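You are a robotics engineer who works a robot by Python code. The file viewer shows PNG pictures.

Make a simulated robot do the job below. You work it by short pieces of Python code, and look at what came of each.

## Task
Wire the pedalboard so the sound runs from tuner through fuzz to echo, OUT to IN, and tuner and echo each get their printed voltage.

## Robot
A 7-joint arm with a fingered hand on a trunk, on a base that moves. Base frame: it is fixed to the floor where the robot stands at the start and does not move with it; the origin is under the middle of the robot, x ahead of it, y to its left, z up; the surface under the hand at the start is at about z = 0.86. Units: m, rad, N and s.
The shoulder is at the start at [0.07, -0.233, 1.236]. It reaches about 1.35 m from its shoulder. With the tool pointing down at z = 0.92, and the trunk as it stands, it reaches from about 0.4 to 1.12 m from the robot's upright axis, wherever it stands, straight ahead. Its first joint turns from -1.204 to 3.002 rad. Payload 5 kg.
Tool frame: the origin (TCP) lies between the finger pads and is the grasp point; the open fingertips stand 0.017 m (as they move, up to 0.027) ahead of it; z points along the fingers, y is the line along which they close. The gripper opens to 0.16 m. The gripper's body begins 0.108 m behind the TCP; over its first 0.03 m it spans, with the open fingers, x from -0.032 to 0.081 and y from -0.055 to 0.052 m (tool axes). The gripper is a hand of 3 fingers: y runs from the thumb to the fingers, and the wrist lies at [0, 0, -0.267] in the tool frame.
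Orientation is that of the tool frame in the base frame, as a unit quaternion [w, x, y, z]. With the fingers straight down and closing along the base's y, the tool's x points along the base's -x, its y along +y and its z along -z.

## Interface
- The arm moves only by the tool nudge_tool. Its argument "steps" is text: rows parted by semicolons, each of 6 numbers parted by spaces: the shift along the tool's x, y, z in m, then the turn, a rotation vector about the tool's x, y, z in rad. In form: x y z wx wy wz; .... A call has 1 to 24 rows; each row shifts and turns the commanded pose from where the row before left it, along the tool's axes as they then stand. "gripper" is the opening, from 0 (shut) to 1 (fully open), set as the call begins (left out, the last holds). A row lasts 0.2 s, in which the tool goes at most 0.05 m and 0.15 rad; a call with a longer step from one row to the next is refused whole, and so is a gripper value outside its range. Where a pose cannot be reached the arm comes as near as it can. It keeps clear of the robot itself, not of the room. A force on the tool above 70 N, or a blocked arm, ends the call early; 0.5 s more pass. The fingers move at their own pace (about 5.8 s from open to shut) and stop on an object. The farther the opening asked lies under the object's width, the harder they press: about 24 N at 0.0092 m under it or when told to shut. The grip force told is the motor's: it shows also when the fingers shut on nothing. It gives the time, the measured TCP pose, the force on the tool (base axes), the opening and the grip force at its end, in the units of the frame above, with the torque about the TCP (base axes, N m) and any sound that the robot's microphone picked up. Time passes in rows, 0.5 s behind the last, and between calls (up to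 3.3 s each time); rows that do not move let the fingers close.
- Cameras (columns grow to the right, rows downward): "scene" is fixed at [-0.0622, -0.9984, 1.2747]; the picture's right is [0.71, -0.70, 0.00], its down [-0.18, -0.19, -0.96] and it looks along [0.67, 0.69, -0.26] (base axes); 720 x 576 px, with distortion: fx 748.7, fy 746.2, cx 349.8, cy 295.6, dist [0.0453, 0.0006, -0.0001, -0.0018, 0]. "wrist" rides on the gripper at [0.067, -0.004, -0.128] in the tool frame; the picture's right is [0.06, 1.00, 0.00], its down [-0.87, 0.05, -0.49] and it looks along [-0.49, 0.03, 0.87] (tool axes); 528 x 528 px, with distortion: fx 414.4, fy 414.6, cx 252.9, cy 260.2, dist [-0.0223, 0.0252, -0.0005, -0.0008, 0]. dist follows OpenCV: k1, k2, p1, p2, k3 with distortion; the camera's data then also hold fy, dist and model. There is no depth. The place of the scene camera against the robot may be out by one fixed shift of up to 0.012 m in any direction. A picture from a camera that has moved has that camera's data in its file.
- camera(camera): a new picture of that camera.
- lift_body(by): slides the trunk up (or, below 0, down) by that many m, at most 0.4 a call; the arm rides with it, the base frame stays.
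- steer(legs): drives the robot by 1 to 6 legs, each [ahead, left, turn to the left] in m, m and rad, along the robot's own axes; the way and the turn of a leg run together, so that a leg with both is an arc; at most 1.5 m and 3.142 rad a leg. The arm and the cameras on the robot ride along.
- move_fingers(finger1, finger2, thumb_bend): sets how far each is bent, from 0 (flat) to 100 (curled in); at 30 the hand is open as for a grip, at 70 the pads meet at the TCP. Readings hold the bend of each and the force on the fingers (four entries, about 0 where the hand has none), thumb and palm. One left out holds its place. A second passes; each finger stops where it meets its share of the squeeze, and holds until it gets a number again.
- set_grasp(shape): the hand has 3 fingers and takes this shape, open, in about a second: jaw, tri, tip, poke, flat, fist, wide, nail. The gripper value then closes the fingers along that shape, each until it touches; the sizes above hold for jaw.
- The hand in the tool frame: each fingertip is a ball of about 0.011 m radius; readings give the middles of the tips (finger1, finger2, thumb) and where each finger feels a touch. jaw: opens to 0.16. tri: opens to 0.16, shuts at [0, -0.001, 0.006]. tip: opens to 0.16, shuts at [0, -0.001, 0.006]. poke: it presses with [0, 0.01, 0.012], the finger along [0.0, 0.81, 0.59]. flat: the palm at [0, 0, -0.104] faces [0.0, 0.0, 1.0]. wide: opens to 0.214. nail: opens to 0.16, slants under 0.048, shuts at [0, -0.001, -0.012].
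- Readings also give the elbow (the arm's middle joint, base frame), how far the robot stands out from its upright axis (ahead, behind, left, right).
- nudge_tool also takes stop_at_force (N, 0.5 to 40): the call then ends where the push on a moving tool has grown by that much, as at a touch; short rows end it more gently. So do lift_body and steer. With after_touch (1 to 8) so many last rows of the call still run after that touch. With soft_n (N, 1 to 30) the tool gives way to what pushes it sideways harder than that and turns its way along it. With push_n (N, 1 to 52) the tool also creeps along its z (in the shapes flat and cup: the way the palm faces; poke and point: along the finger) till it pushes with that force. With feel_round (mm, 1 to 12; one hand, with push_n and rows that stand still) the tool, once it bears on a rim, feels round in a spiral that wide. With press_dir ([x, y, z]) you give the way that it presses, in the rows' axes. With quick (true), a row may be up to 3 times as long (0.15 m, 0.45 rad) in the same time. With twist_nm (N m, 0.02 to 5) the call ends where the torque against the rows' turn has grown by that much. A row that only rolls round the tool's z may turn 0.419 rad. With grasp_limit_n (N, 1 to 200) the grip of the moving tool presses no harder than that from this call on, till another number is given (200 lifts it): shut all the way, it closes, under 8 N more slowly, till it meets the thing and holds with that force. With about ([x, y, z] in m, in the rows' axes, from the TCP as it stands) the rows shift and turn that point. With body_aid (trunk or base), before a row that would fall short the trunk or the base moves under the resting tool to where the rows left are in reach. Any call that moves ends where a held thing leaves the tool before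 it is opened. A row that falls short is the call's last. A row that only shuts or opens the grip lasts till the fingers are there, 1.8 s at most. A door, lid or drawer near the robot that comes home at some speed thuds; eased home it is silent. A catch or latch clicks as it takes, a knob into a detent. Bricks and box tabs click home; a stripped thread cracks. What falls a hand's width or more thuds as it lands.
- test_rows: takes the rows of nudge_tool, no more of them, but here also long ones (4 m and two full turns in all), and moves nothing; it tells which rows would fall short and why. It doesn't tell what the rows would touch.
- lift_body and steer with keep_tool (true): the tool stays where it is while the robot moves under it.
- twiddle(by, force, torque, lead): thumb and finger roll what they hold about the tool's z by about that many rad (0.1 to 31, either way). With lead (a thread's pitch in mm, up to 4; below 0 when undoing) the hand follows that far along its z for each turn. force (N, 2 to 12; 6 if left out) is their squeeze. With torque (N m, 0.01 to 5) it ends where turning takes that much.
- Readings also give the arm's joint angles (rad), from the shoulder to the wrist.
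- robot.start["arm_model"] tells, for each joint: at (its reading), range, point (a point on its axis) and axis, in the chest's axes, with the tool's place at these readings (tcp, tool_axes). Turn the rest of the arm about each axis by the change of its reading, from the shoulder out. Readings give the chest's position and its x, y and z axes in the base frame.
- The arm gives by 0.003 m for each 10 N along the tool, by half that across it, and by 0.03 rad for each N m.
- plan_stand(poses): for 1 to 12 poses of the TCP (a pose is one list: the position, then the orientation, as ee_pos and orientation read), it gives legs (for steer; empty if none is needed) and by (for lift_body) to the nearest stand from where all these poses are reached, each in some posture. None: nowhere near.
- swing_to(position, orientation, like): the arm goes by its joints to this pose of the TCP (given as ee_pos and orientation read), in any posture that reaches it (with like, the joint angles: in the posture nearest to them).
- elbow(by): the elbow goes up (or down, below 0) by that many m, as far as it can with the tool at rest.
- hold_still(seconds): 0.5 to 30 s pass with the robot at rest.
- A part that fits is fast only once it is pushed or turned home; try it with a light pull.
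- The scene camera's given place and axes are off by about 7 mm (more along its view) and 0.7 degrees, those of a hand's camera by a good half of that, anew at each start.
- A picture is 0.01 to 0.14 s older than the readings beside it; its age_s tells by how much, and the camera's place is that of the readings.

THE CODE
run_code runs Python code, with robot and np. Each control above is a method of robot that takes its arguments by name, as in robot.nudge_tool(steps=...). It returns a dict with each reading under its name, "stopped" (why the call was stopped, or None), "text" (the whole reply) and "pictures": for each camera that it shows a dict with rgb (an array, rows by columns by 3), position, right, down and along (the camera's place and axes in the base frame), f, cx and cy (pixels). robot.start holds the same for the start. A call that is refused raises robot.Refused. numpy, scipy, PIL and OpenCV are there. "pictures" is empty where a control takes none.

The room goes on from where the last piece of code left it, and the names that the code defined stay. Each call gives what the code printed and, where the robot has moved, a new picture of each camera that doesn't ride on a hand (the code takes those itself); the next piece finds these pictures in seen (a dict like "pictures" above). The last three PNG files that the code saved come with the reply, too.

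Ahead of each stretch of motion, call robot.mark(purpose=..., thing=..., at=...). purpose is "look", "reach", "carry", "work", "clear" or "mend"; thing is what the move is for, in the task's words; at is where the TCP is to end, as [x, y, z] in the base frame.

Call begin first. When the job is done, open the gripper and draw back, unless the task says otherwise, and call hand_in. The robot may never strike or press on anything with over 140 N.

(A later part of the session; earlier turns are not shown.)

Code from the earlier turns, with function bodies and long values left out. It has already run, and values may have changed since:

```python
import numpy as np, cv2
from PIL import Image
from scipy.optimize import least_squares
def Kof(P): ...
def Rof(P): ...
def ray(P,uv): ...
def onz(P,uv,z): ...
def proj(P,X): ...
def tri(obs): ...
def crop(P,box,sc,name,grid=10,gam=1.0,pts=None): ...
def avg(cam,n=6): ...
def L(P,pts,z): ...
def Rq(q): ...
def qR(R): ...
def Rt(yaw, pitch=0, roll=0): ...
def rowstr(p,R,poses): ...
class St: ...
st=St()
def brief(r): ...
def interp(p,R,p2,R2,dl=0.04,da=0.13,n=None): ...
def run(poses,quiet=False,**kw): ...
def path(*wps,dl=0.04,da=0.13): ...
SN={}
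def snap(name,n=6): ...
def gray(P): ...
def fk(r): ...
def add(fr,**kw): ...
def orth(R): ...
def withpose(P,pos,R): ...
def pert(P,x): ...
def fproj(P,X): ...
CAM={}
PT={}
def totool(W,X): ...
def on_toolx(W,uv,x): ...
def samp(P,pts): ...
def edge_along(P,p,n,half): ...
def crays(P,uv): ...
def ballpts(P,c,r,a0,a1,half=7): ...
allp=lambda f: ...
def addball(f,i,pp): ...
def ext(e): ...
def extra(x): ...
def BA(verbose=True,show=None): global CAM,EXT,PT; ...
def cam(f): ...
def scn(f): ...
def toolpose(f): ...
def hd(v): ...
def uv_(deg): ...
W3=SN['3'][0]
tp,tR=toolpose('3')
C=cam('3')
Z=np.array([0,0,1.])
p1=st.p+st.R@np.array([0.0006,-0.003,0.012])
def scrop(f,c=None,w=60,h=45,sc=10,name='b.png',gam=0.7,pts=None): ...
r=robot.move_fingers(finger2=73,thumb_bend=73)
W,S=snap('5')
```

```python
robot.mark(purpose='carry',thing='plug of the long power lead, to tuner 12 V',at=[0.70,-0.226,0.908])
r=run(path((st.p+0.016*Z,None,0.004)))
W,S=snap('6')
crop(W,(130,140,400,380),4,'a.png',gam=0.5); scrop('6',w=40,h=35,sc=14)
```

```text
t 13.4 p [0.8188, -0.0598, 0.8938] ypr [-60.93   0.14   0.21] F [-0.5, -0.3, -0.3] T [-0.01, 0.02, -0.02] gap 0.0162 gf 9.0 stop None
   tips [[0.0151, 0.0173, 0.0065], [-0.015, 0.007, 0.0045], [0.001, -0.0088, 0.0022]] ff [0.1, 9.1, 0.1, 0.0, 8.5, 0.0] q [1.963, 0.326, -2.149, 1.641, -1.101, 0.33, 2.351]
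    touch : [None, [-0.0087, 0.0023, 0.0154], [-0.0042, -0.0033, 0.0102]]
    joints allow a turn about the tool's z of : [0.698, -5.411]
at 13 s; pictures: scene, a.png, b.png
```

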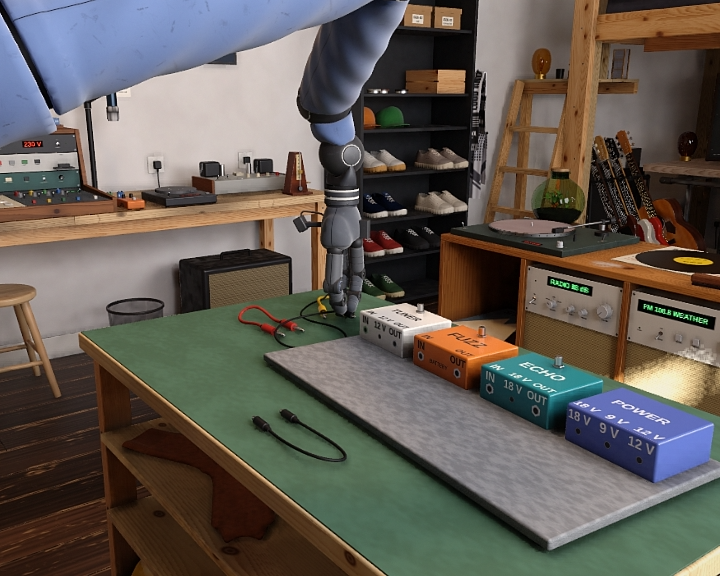

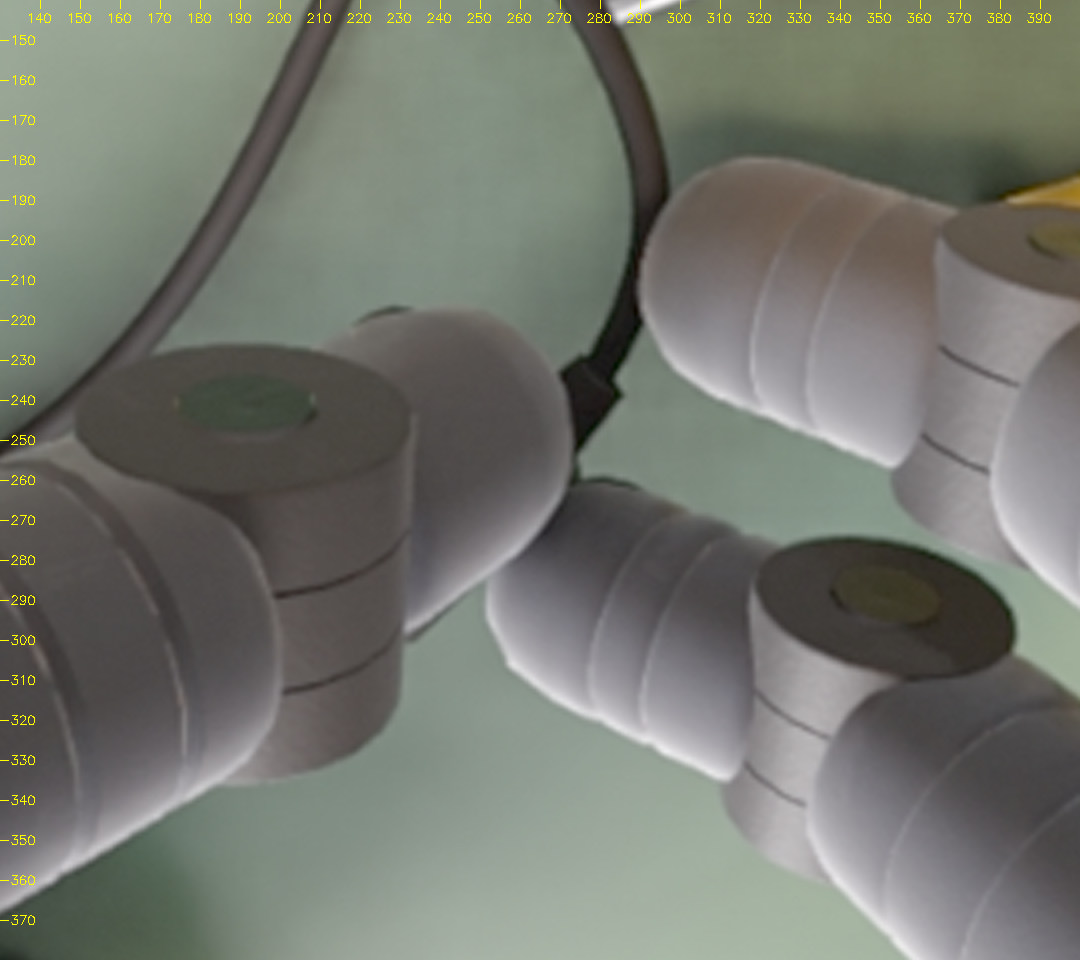

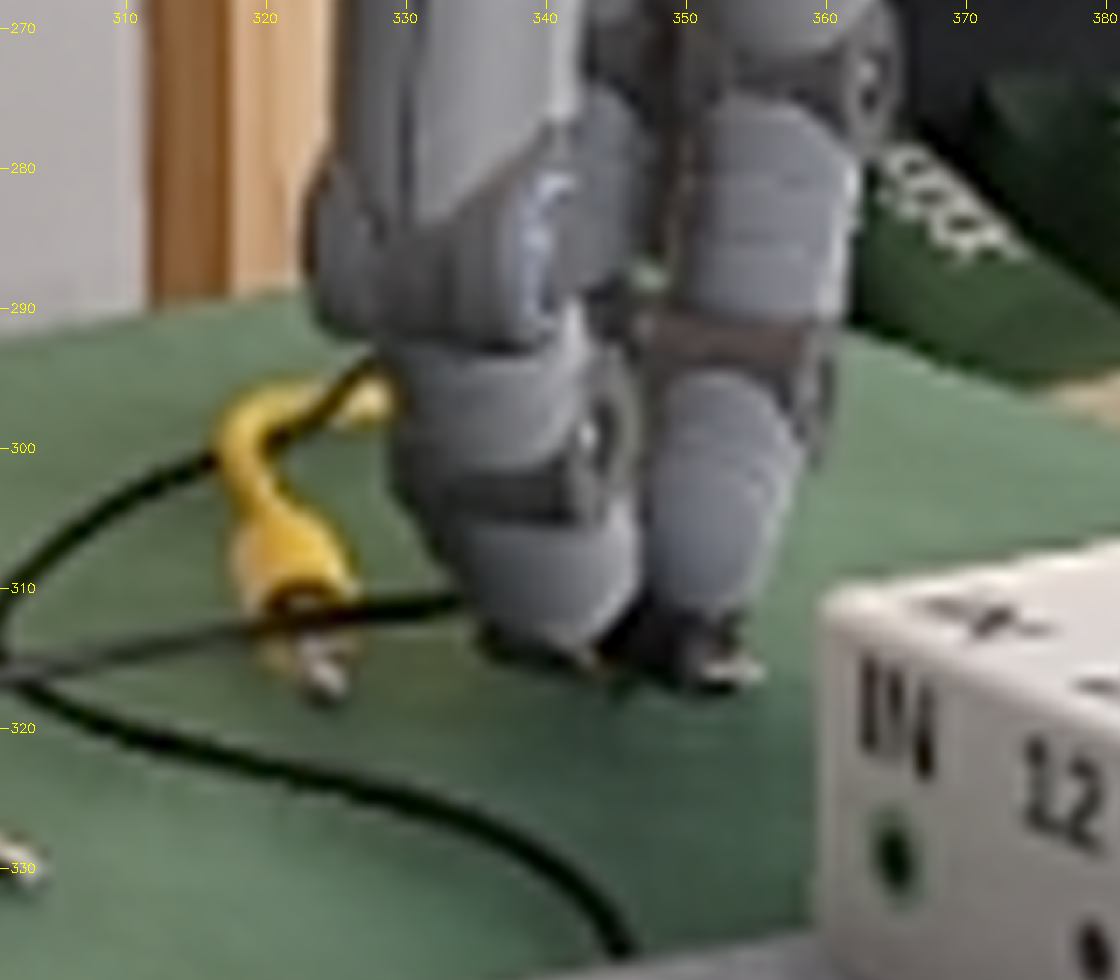

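```python
r=run(path(([0.80,-0.07,0.95],Rt(-52),0.025),([0.73,-0.13,0.975],Rt(-15),0.025)))
W,S=snap('7')
crop(W,(0,0,528,528),2,'a.png',grid=20,gam=0.6); scrop('7',w=40,h=35,sc=14)
crop(S,(200,230,440,400),5,'c.png',gam=0.8)
```

```text
t 15.5 p [0.7282, -0.1286, 0.9749] ypr [-14.95  -0.26   0.2 ] F [0.3, 0.5, 0.5] T [-0.01, -0.04, -0.01] gap 0.0162 gf 8.9 stop None
   tips [[0.0151, 0.0173, 0.0065], [-0.015, 0.007, 0.0045], [0.001, -0.0088, 0.0022]] ff [0.1, 9.1, 0.0, 0.0, 8.5, 0.1] q [2.161, 0.482, -2.196, 1.918, -1.093, 0.379, 1.627]
    touch : [None, [-0.0086, 0.0023, 0.0153], [-0.0041, -0.0036, 0.01]]
    joints allow a turn about the tool's z of : [1.396, -4.712]
at 15 s; pictures: scene, a.png, b.png, c.png
```

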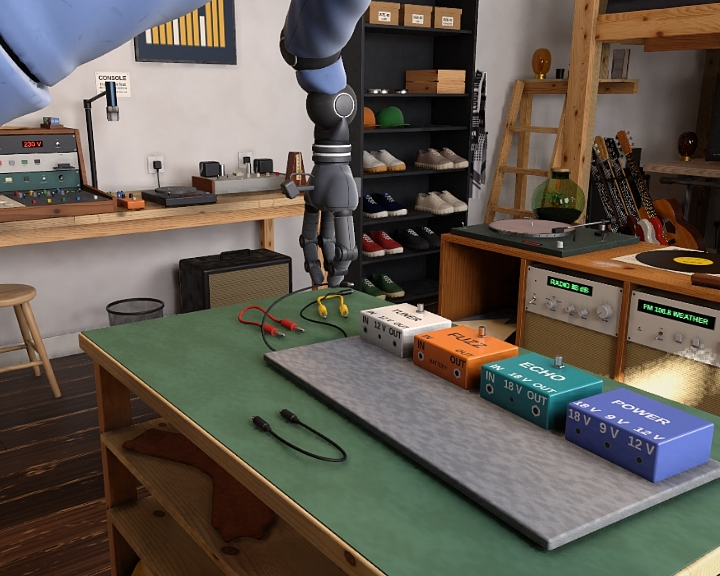

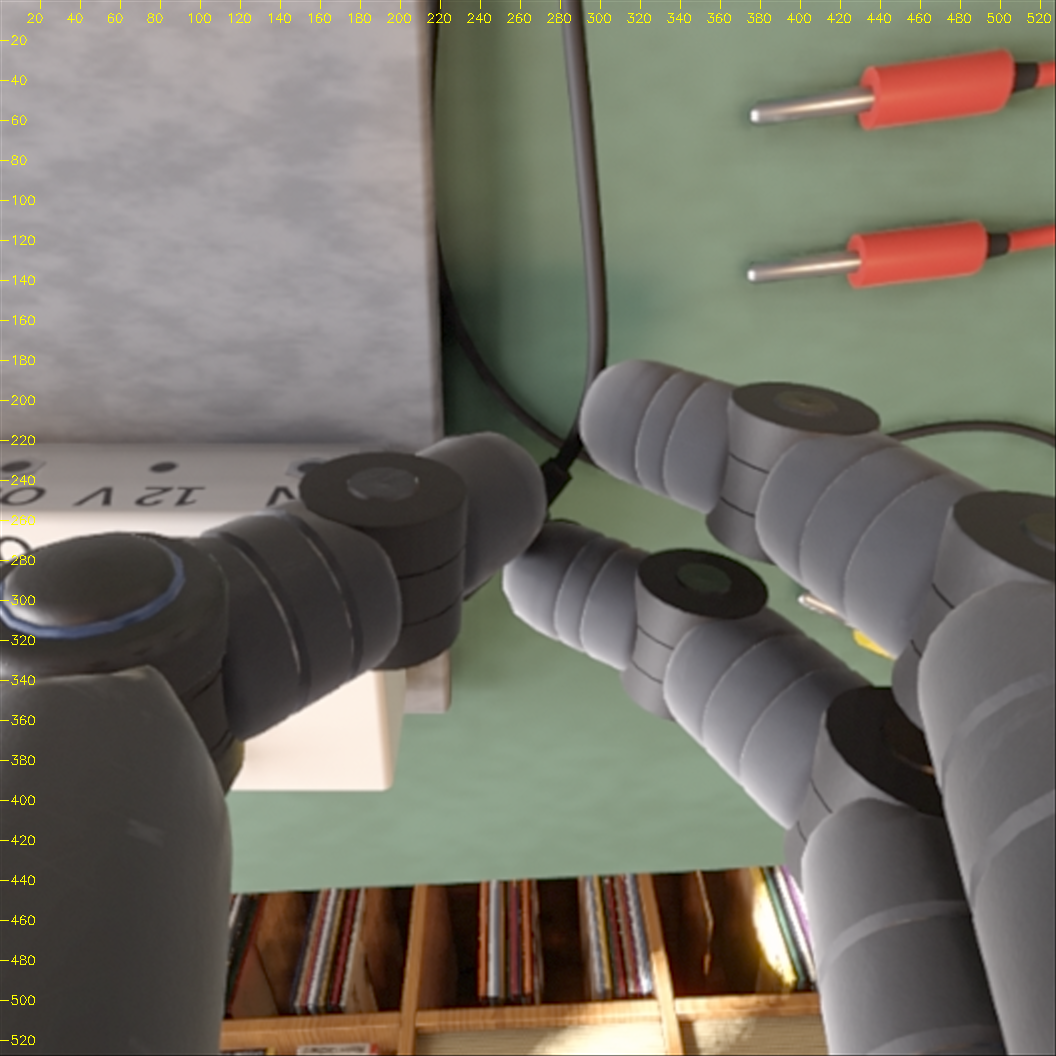

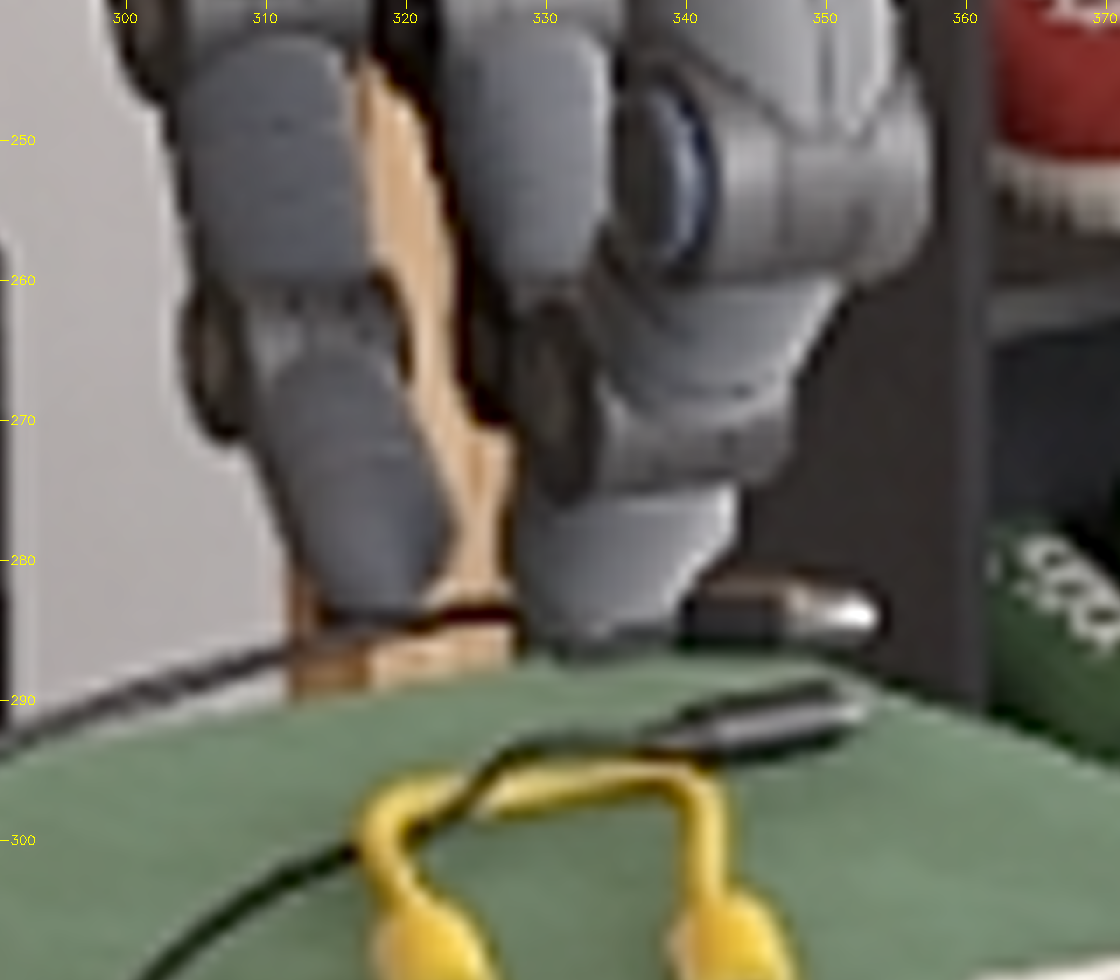

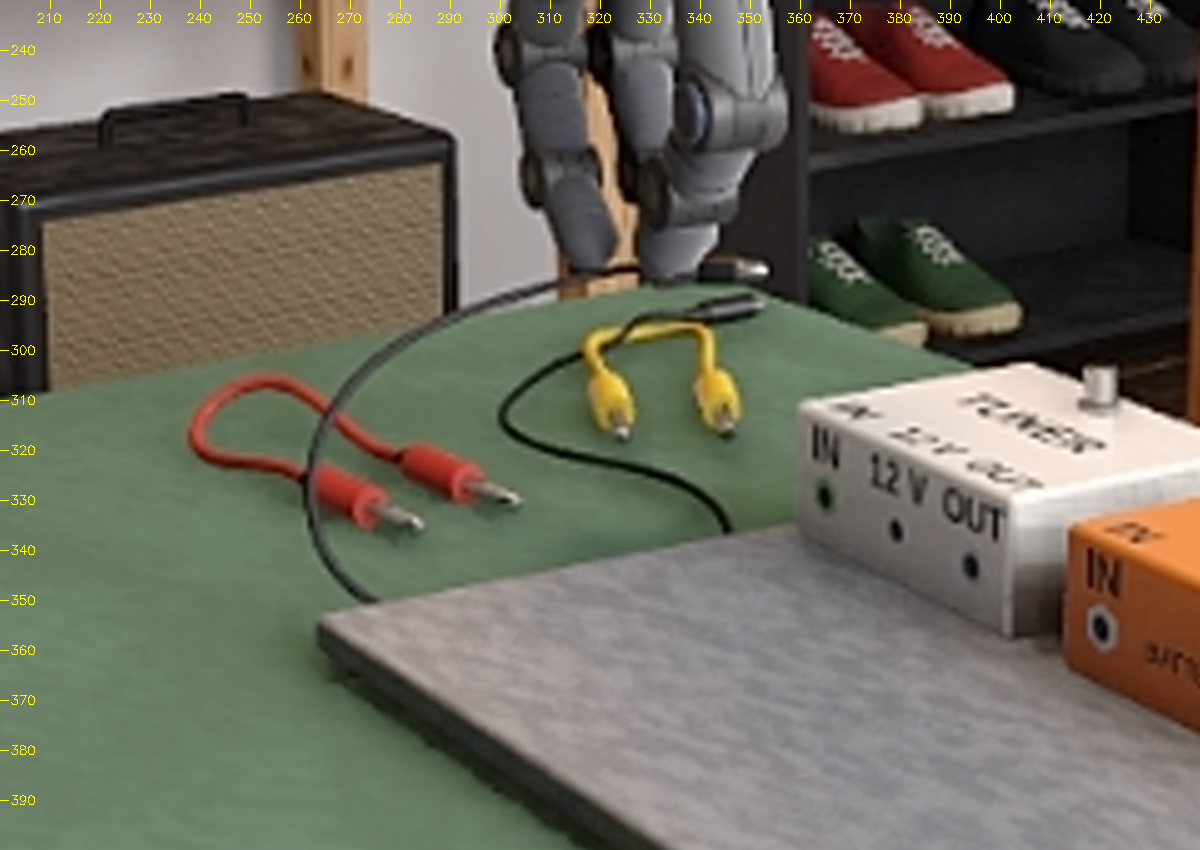

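```python
W7=SN['7'][0]
allP=lambda f:fproj(cam(f),np.array([PT[k] for k in PT]))
crop(W7,(0,200,240,410),5,'a.png',gam=0.8,pts=allP('7'))
crop(W7,(360,15,528,155),7,'b.png',gam=0.8,pts=allP('7'))
def toolray(f,uv,which='S'):
    tp,tR=toolpose(f);o,d=ray(CAM['S'] if which=='S' else cam(f),uv);return tR.T@(o-tp),tR.T@d
def trir(rs):
    A=np.zeros((3,3));b=np.zeros(3)
    for o,d in rs:
        M=np.eye(3)-np.outer(d,d);A+=M;b+=M@o
    X=np.linalg.solve(A,b);return X,[round(float(np.linalg.norm(np.cross(X-o,d)))*1000,1) for o,d in rs]
print(trir([toolray('5',(353.7,323.6)),toolray('6',(354.2,315.8)),toolray('7',(352.2,283.9))]))
o,d=toolray('7',(279.8,233.8),'W'); print(o+d*(0.0135-o[2])/d[2])
o,d=toolray('7',(232,300),'W'); print(o+d*(0.0135-o[2])/d[2])
for f in '4567': print(f,toolpose(f)[0],toolpose(f)[0]-SN[f][0]['tp'])
print(hd(PT['fOUT']-PT['tIN'])+90,hd(PT['bc2']-PT['bc']))
```

```text
(array([-0.0286, -0.0174,  0.0129]), [0.4, 0.8, 0.8])
[0.0025 0.0051 0.0135]
[-0.028  -0.0112  0.0135]
4 [ 0.8201 -0.0596  0.8779] [ 0.001  -0.0007 -0.0007]
5 [ 0.8189 -0.0595  0.8782] [ 0.0004 -0.0018 -0.0016]
6 [ 0.8193 -0.0592  0.8933] [ 0.0005  0.0006 -0.0005]
7 [ 0.7295 -0.1311  0.9738] [ 0.0013 -0.0025 -0.0011]
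-11.569222223794796 -11.181215932592437
at 15 s; pictures: a.png, b.png
```

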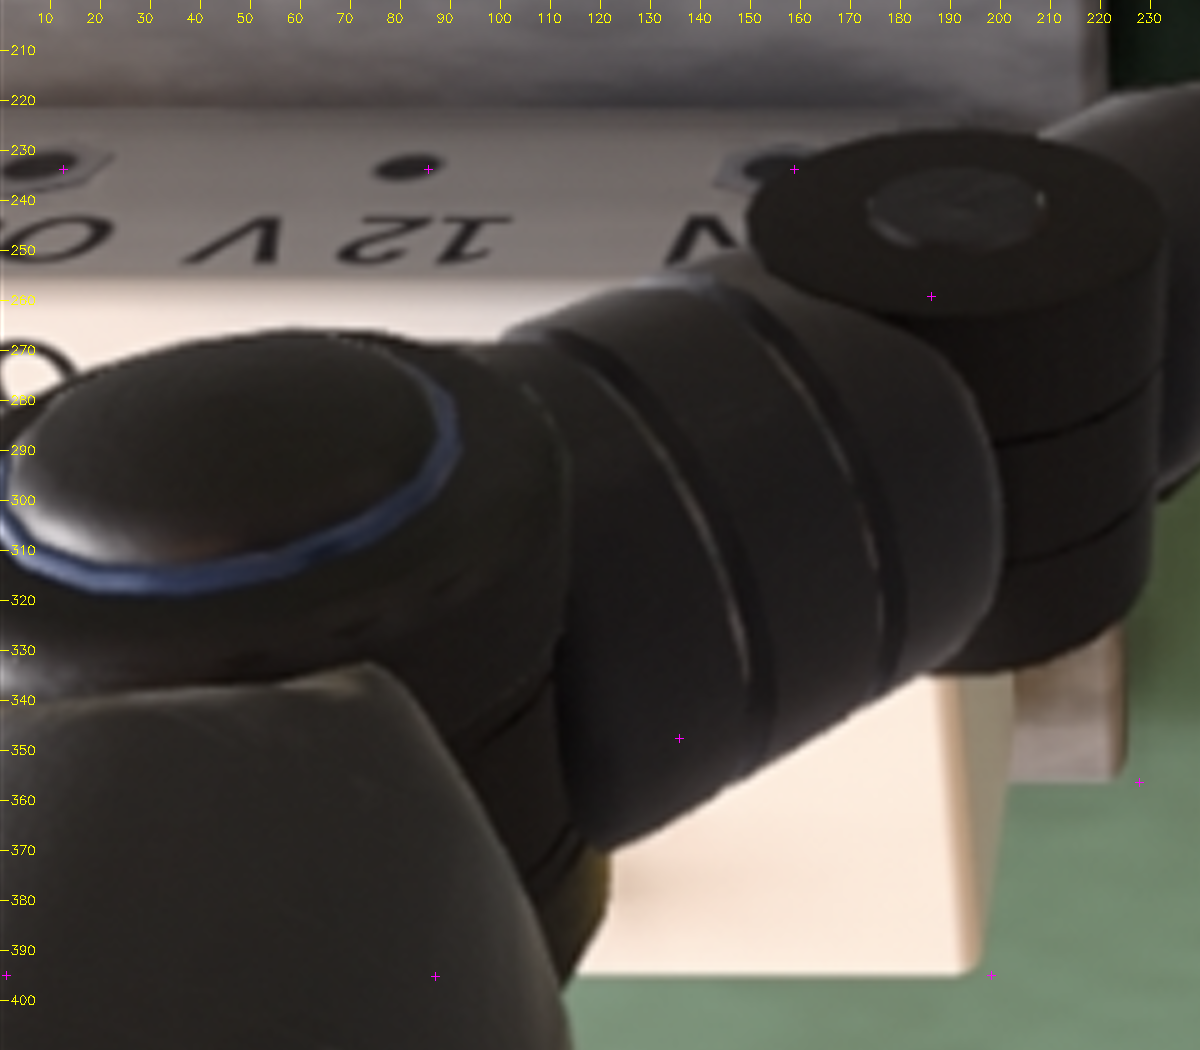

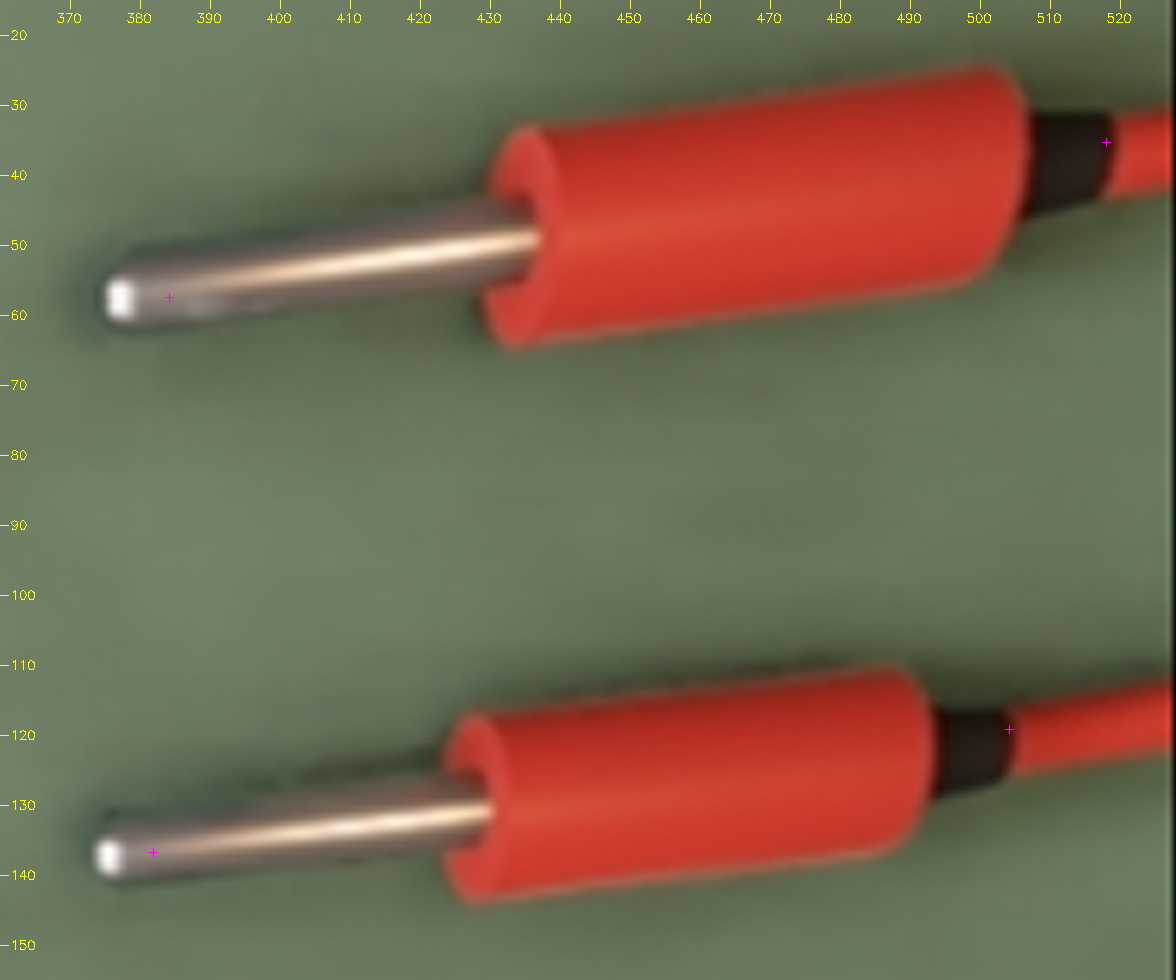

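```python
add('7',t12=(81.6,233.5),tOUT=(7.8,233),tBL=(196,395.2),bc2=(225.2,356.3),r1tip=(379.6,56.3),r2tip=(377.8,136.3),r1rear=(517.8,37.2),r2rear=(503.8,121.2))
BA(show='7')
tipT,e=trir([toolray('5',(353.7,323.6)),toolray('6',(354.2,315.8)),toolray('7',(352.2,283.9))]);print(tipT,e)
PSI=hd(PT['fOUT']-PT['tIN'])+90; AX=uv_(PSI); LAT=uv_(PSI+90); print(PSI)
R=Rt(PSI+36); tgt=PT['t12']-0.017*AX-R@tipT
off=st.p-toolpose('7')[0]; print(tgt,off)
r=run(path((tgt+off-0.025*AX+0.045*Z+0.01*LAT,Rt(18),0.025),(tgt+off-0.012*AX+0.01*Z,R,0.02),(tgt+off,R,0.01)))
W,S=snap('8')
crop(W,(100,200,400,480),4,'a.png',gam=0.5,pts=allP('8')); scrop('8',c=PT['t12']-0.02*AX,w=40,h=35,sc=14)
```

```text
cost 30.582972145020733 scene [-0.0054  0.0047  0.0072 -0.0069 -0.0049 -0.0032] wrist [-0.0058 -0.0012  0.0029  0.0137  0.0061 -0.0012]
t12 [ 0.738  -0.2305  0.894 ] {'S': [-0.1, -0.1], '0': [-0.4, 0.0], '7': [0.1, -0.0]}
tOUT [ 0.7299 -0.2696  0.894 ] {'S': [-0.1, -0.1], '0': [-0.6, -0.2], '7': [0.2, 0.1]}
tBL [ 0.8418 -0.1917  0.9201] {'S': [-0.0, -0.2], '0': [-0.2, -0.2], '2': [0.2, -0.5], '3': [0.2, -0.0], '7': [-0.5, 0.0]}
r1rear [0.69   0.0079 0.8669] {'S': [0.4, -0.2], '0': [1.6, 0.1], '7': [-0.3, -0.3]}
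r2rear [0.73   0.0048 0.8669] {'S': [0.3, -0.2], '0': [1.3, 0.3], '7': [-0.4, -0.4]}
r1tip [ 0.6854 -0.0595  0.8671] {'0': [-0.1, -0.2], '2': [-0.6, 0.2], 'S': [0.0, 0.4], '7': [0.6, 0.4]}
r2tip [ 0.725  -0.0627  0.8671] {'0': [-0.1, -0.1], '2': [-0.0, 0.2], 'S': [-0.1, 0.3], '3': [-0.1, 0.2], '7': [0.5, 0.1]}
bc2 [ 0.8554 -0.1792  0.8738] {'0': [-0.4, -0.2], '2': [0.7, -0.0], '3': [-0.3, -0.3], '7': [-0.1, 0.2]}
[-0.0291 -0.0181  0.0132] [0.4, 0.8, 0.7]
-11.582213664693782
[ 0.6874 -0.2227  0.9072] [0.0003 0.     0.0015]
t 17.7 p [0.687, -0.2242, 0.9088] ypr [24.49 -0.16 -0.2 ] F [0.0, -0.5, 0.4] T [-0.03, -0.02, -0.04] gap 0.0163 gf 8.7 stop None
   tips [[0.0151, 0.0173, 0.0065], [-0.015, 0.007, 0.0045], [0.001, -0.0088, 0.0022]] ff [0.0, 9.0, 0.0, 0.1, 8.5, 0.1] q [2.082, 0.67, -2.206, 2.035, -1.138, 0.218, 0.86]
    touch : [None, [-0.0093, 0.0036, 0.0154], [-0.0047, -0.0029, 0.0098]]
    joints allow a turn about the tool's z of : [2.094, -3.84]
at 18 s; pictures: scene, a.png, b.png
```

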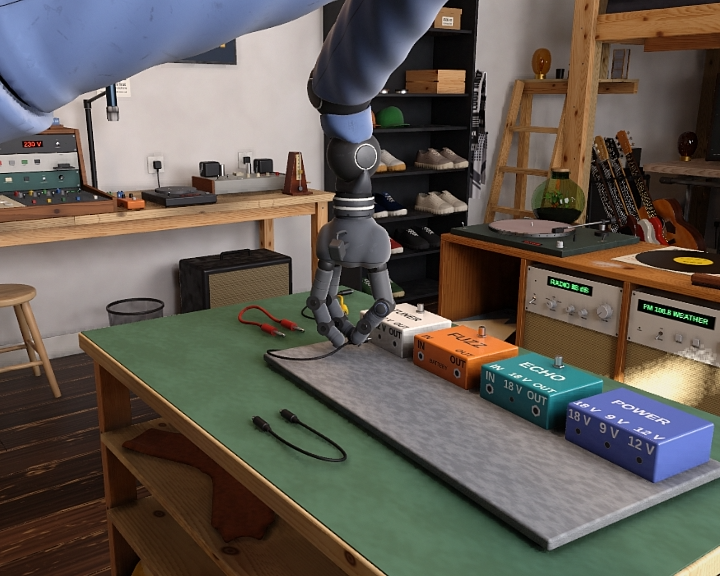

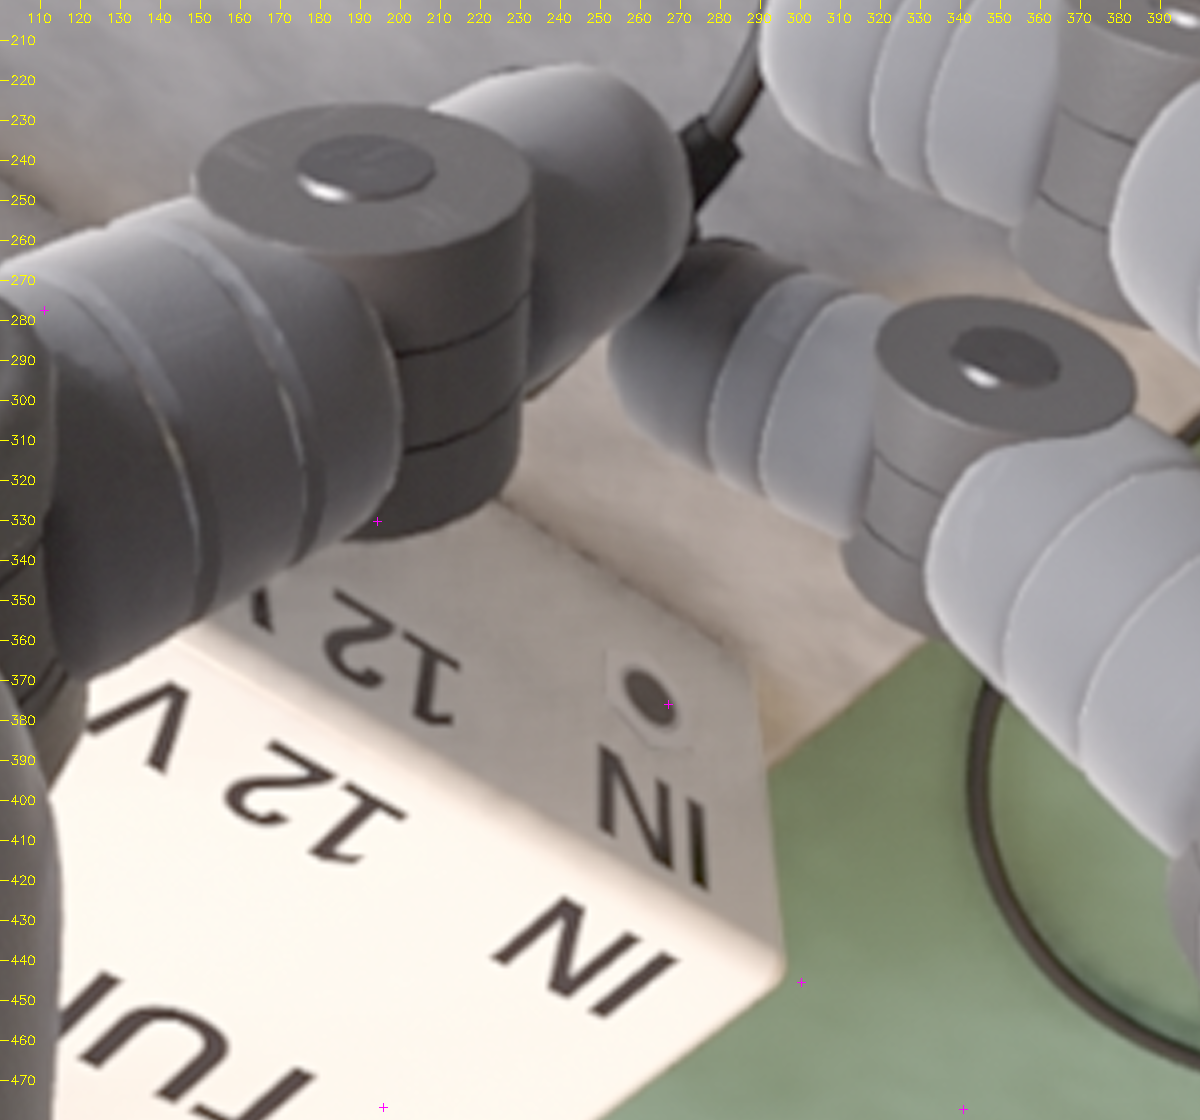

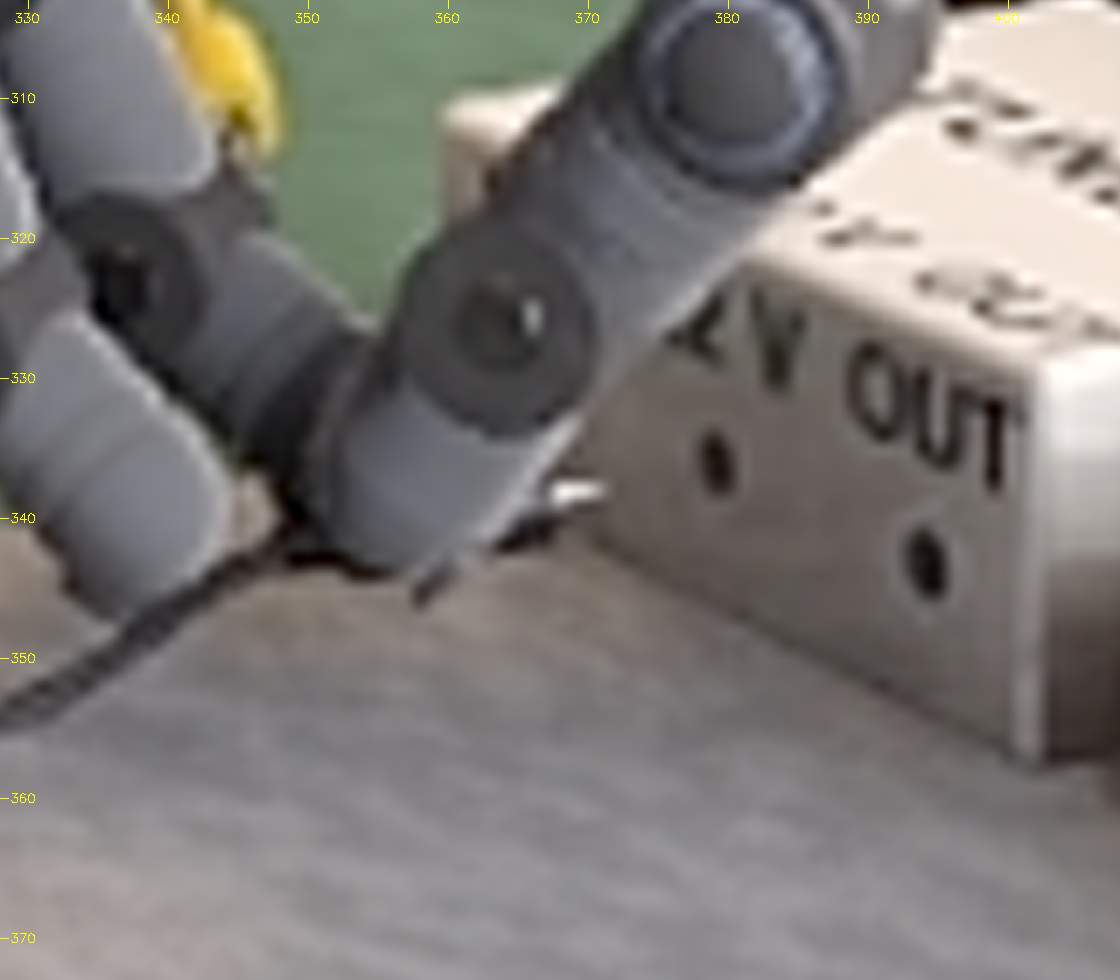

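```python
def pnp(f,obs,sig=0.7):
    P=pert(SN[f][0],EXT);X=np.array([PT[k] for k in obs]);uv=np.array(list(obs.values()))
    so=least_squares(lambda x:np.r_[((fproj(pert(P,x),X)-uv)/sig).ravel(),x[:3]/.001,x[3:]/.003],np.zeros(6),x_scale=.001,loss='soft_l1',f_scale=2)
    CAM[f]=pert(P,so.x); add(f,**obs); print('pnp',so.x,np.round(fproj(CAM[f],X)-uv,1).tolist())
DC=dict(pin=.010,rp=.0025,body=.024,rb=.00525,rel=.0085,rr=.0028)
JK=dict(pin=.030,rp=.0028,body=.032,rb=.0072,rel=.008,rr=.003)
def overlay(P,box,sc,name,face,d,M,gam=0.6,lines=(),pts=None,grid=10):
    im=crop(P,box,sc,name,gam=gam,pts=pts,grid=grid)
    def ln(a,b,col):
        u=(fproj(P,np.array([a,b]))-box[:2])*sc;cv2.line(im,tuple(np.round(u[0]*4).astype(int).tolist()),tuple(np.round(u[1]*4).astype(int).tolist()),col,1,cv2.LINE_AA,2)
    if face is not None:
        n=np.cross(d,face-P['position']);n/=np.linalg.norm(n)
        for s0,s1,r_ in [(M['pin']-M['rp'],0,M['rp']),(0,-M['body'],M['rb']),(-M['body'],-M['body']-M['rel'],M['rr'])]:
            for sg in(1,-1): ln(face+s0*d+sg*r_*n,face+s1*d+sg*r_*n,(0,255,255))
            for s_ in (s0,s1): ln(face+s_*d+r_*n,face+s_*d-r_*n,(0,255,255))
    for a,b in lines: ln(a,b,(255,0,0))
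    Image.fromarray(im).save(name)
def boxat(P,X,w,h):
    u=fproj(P,X)[0].astype(int);return (int(u[0]-w),int(u[1]-h),int(u[0]+w),int(u[1]+h))
def sock(X,k): v=X-PT[k];return np.round(np.array([v@AX,v@LAT,v[2]])*1000,2)
pnp('8',dict(tIN=(262.6,374.5),tTL=(297,444.5)))
tp,tR=toolpose('8')
rs=[toolray('5',(353.7,323.6)),toolray('6',(354.2,315.8)),toolray('7',(352.2,283.9)),toolray('8',(369.7,338.5))]
tipT,e=trir(rs);print(tipT,e, trir(rs[2:]))
o,d=toolray('8',(279.8,233.8),'W'); rearT=o+d*(0.0135-o[2])/d[2]
tip=tp+tR@tipT;rear=tp+tR@rearT;dd=(tip-rear)/np.linalg.norm(tip-rear);print(sock(tip,'t12'),sock(rear,'t12'),np.linalg.norm(tip-rear))
face=tip-0.0075*dd;ax=[(PT['t12'],PT['t12']-0.07*AX)]
overlay(cam('8'),(180,215,300,345),8,'a.png',face,dd,DC,lines=ax,gam=0.5)
overlay(scn('8'),boxat(CAM['S'],face,25,16),24,'b.png',face,dd,DC,lines=ax)
tp7,tR7=toolpose('7');overlay(scn('7'),boxat(CAM['S'],tp7+tR7@tipT,25,12),24,'c.png',tp7+tR7@tR.T@(face-tp),tR7@tR.T@dd,DC)
```

```text
pnp [ 0.0012  0.0005  0.0002 -0.0007  0.002  -0.0001] [[0.9, 0.4], [-0.5, -0.2]]
[-0.0291 -0.0175  0.0134] [0.5, 0.7, 0.8, 0.3] (array([-0.0294, -0.0171,  0.0132]), [0.5, 0.5])
[-17.36   0.04  -0.65] [-56.14  -0.14  -0.66] 0.03877797032906328
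at 18 s; pictures: a.png, b.png, c.png
```

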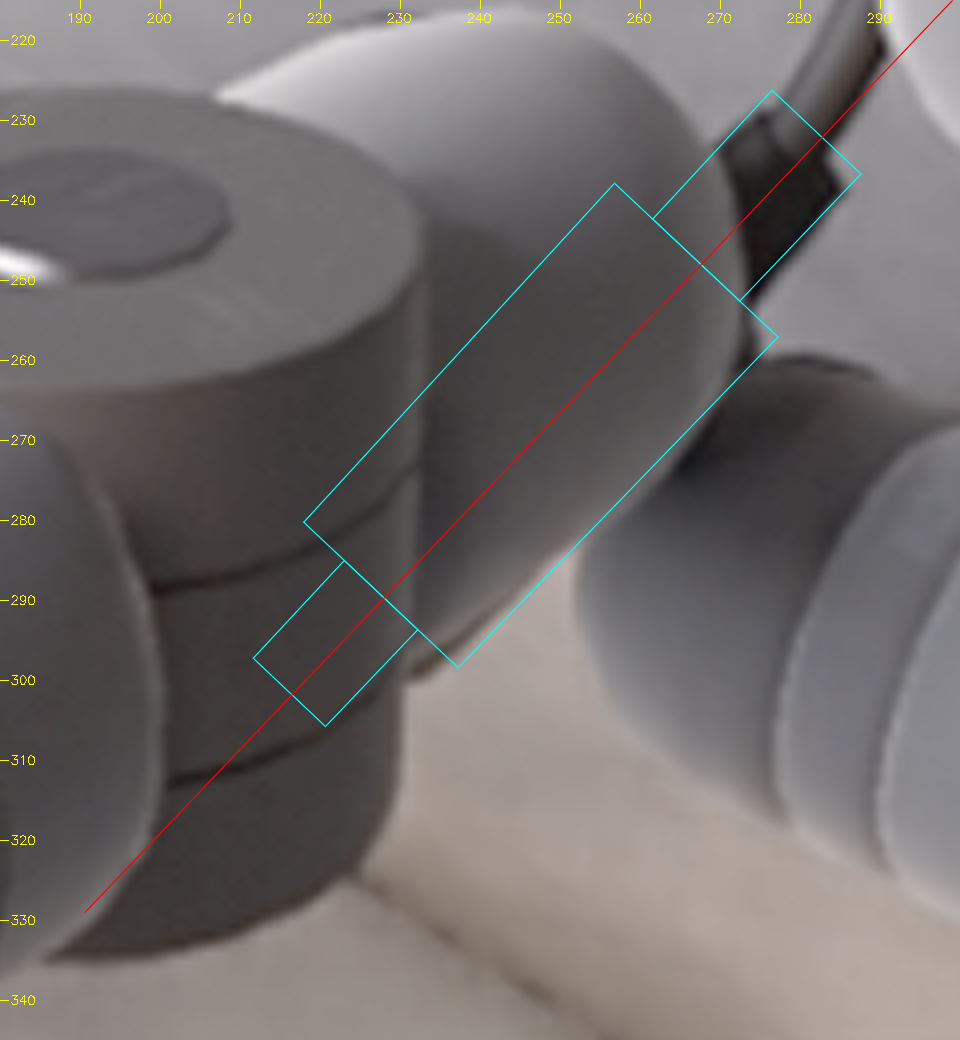

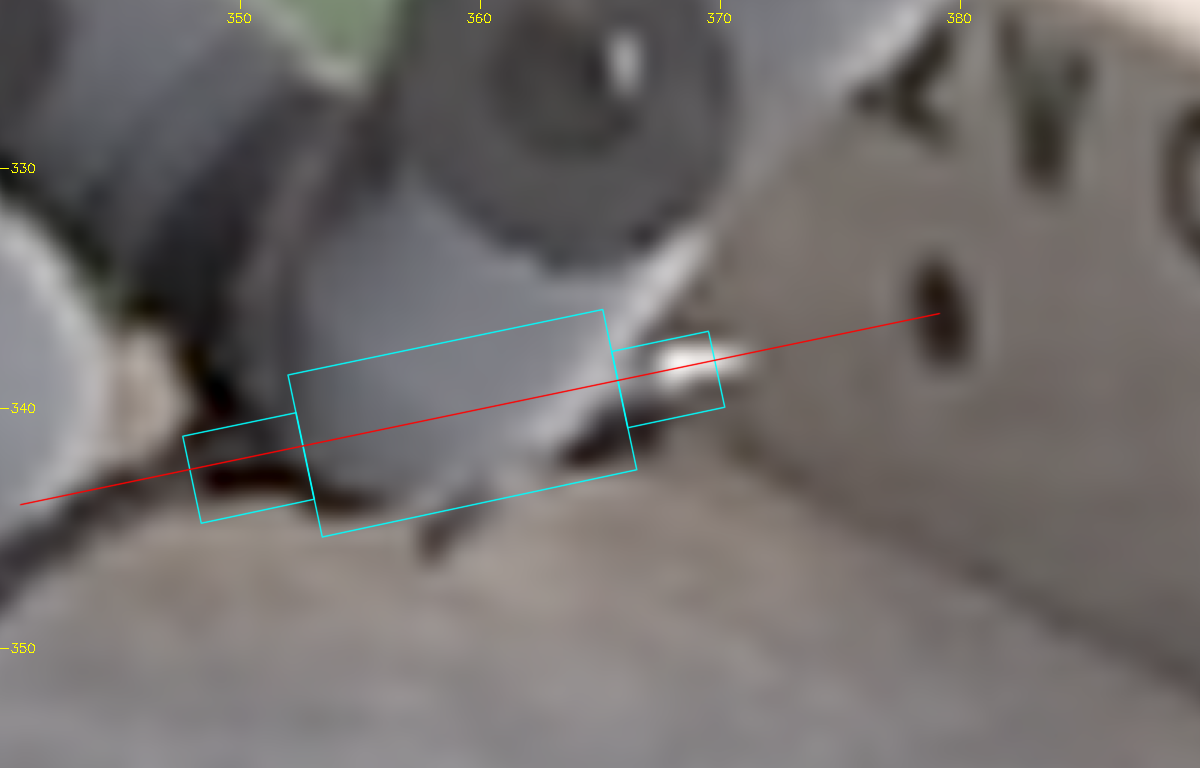

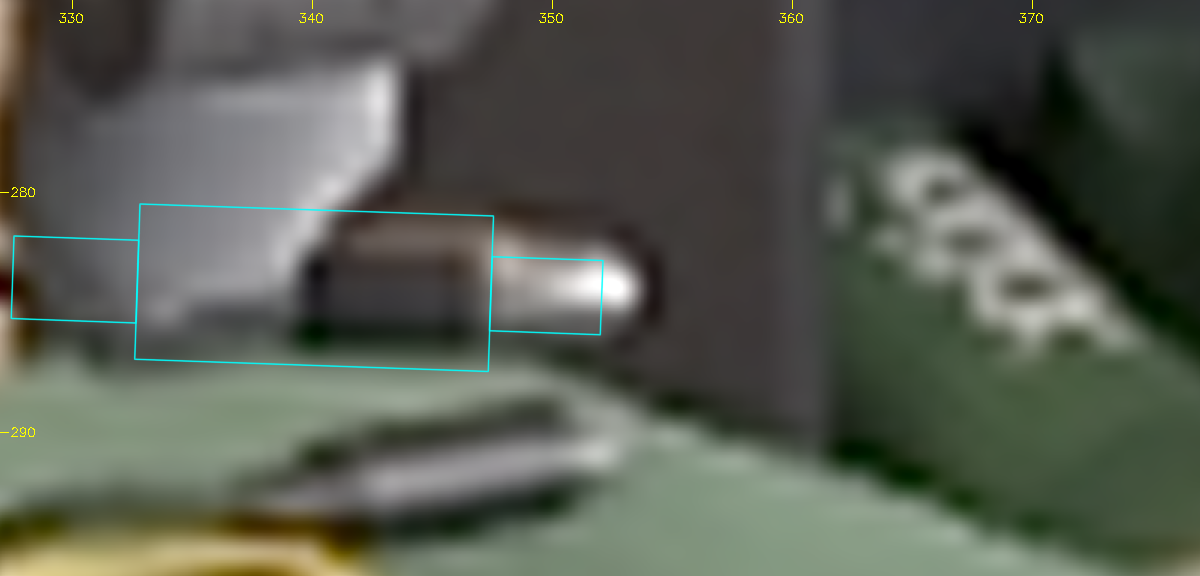

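```python
robot.mark(purpose='work',thing='plug into tuner 12 V socket',at=(st.p+0.025*AX).tolist())
pa=st.p+0.0005*LAT+0.0003*Z
r=run(path((pa+0.012*AX,None,0.006),(pa+0.027*AX,None,0.001)),stop_at_force=4.0)
W,S=snap('9')
def look(f,k,M,faceT,dT,w=25,h=16):
    tp,tR=toolpose(f);face=tp+tR@faceT;d=tR@dT;print('face',sock(face,k),'dir',np.round([hd(d)-PSI,np.degrees(np.arcsin(d[2]))],1))
    ax=[(PT[k],PT[k]-0.09*AX)]
    overlay(cam(f),(100,190,400,500),4,'a.png',face,d,M,lines=ax,gam=0.55,pts=allP(f))
    overlay(scn(f),boxat(CAM['S'],face-0.005*AX,w+15,h+10),14,'b.png',face,d,M,lines=ax)
faceT=tR.T@(face-tp);dT=tR.T@dd
look('9','t12',DC,faceT,dT)
```

```text
t 20.8 p [0.7059, -0.2263, 0.9088] ypr [24.49 -0.16 -0.2 ] F [-0.5, -0.3, 0.2] T [0.01, -0.03, -0.03] gap 0.0163 gf 9.7 stop stopped in row 13: the force on the tool changed by as much as was asked; the commanded pose now lies on the row's line, as far along as the tool got
   tips [[0.0151, 0.0173, 0.0065], [-0.015, 0.007, 0.0045], [0.001, -0.0088, 0.0022]] ff [0.0, 10.3, 0.1, 0.0, 9.9, 0.0] q [2.079, 0.656, -2.217, 1.988, -1.131, 0.232, 0.829]
    touch : [None, [-0.009, 0.0036, 0.0152], [-0.0035, -0.0043, 0.0094]]
    joints allow a turn about the tool's z of : [2.269, -3.84]
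    stopped in row 13 : the force on the tool changed by as much as was asked; the commanded pose now lies on the row's line, as far along as the tool got
face [-5.77  1.99  0.91] dir [0.1 0. ]
at 21 s; pictures: scene, a.png, b.png
```

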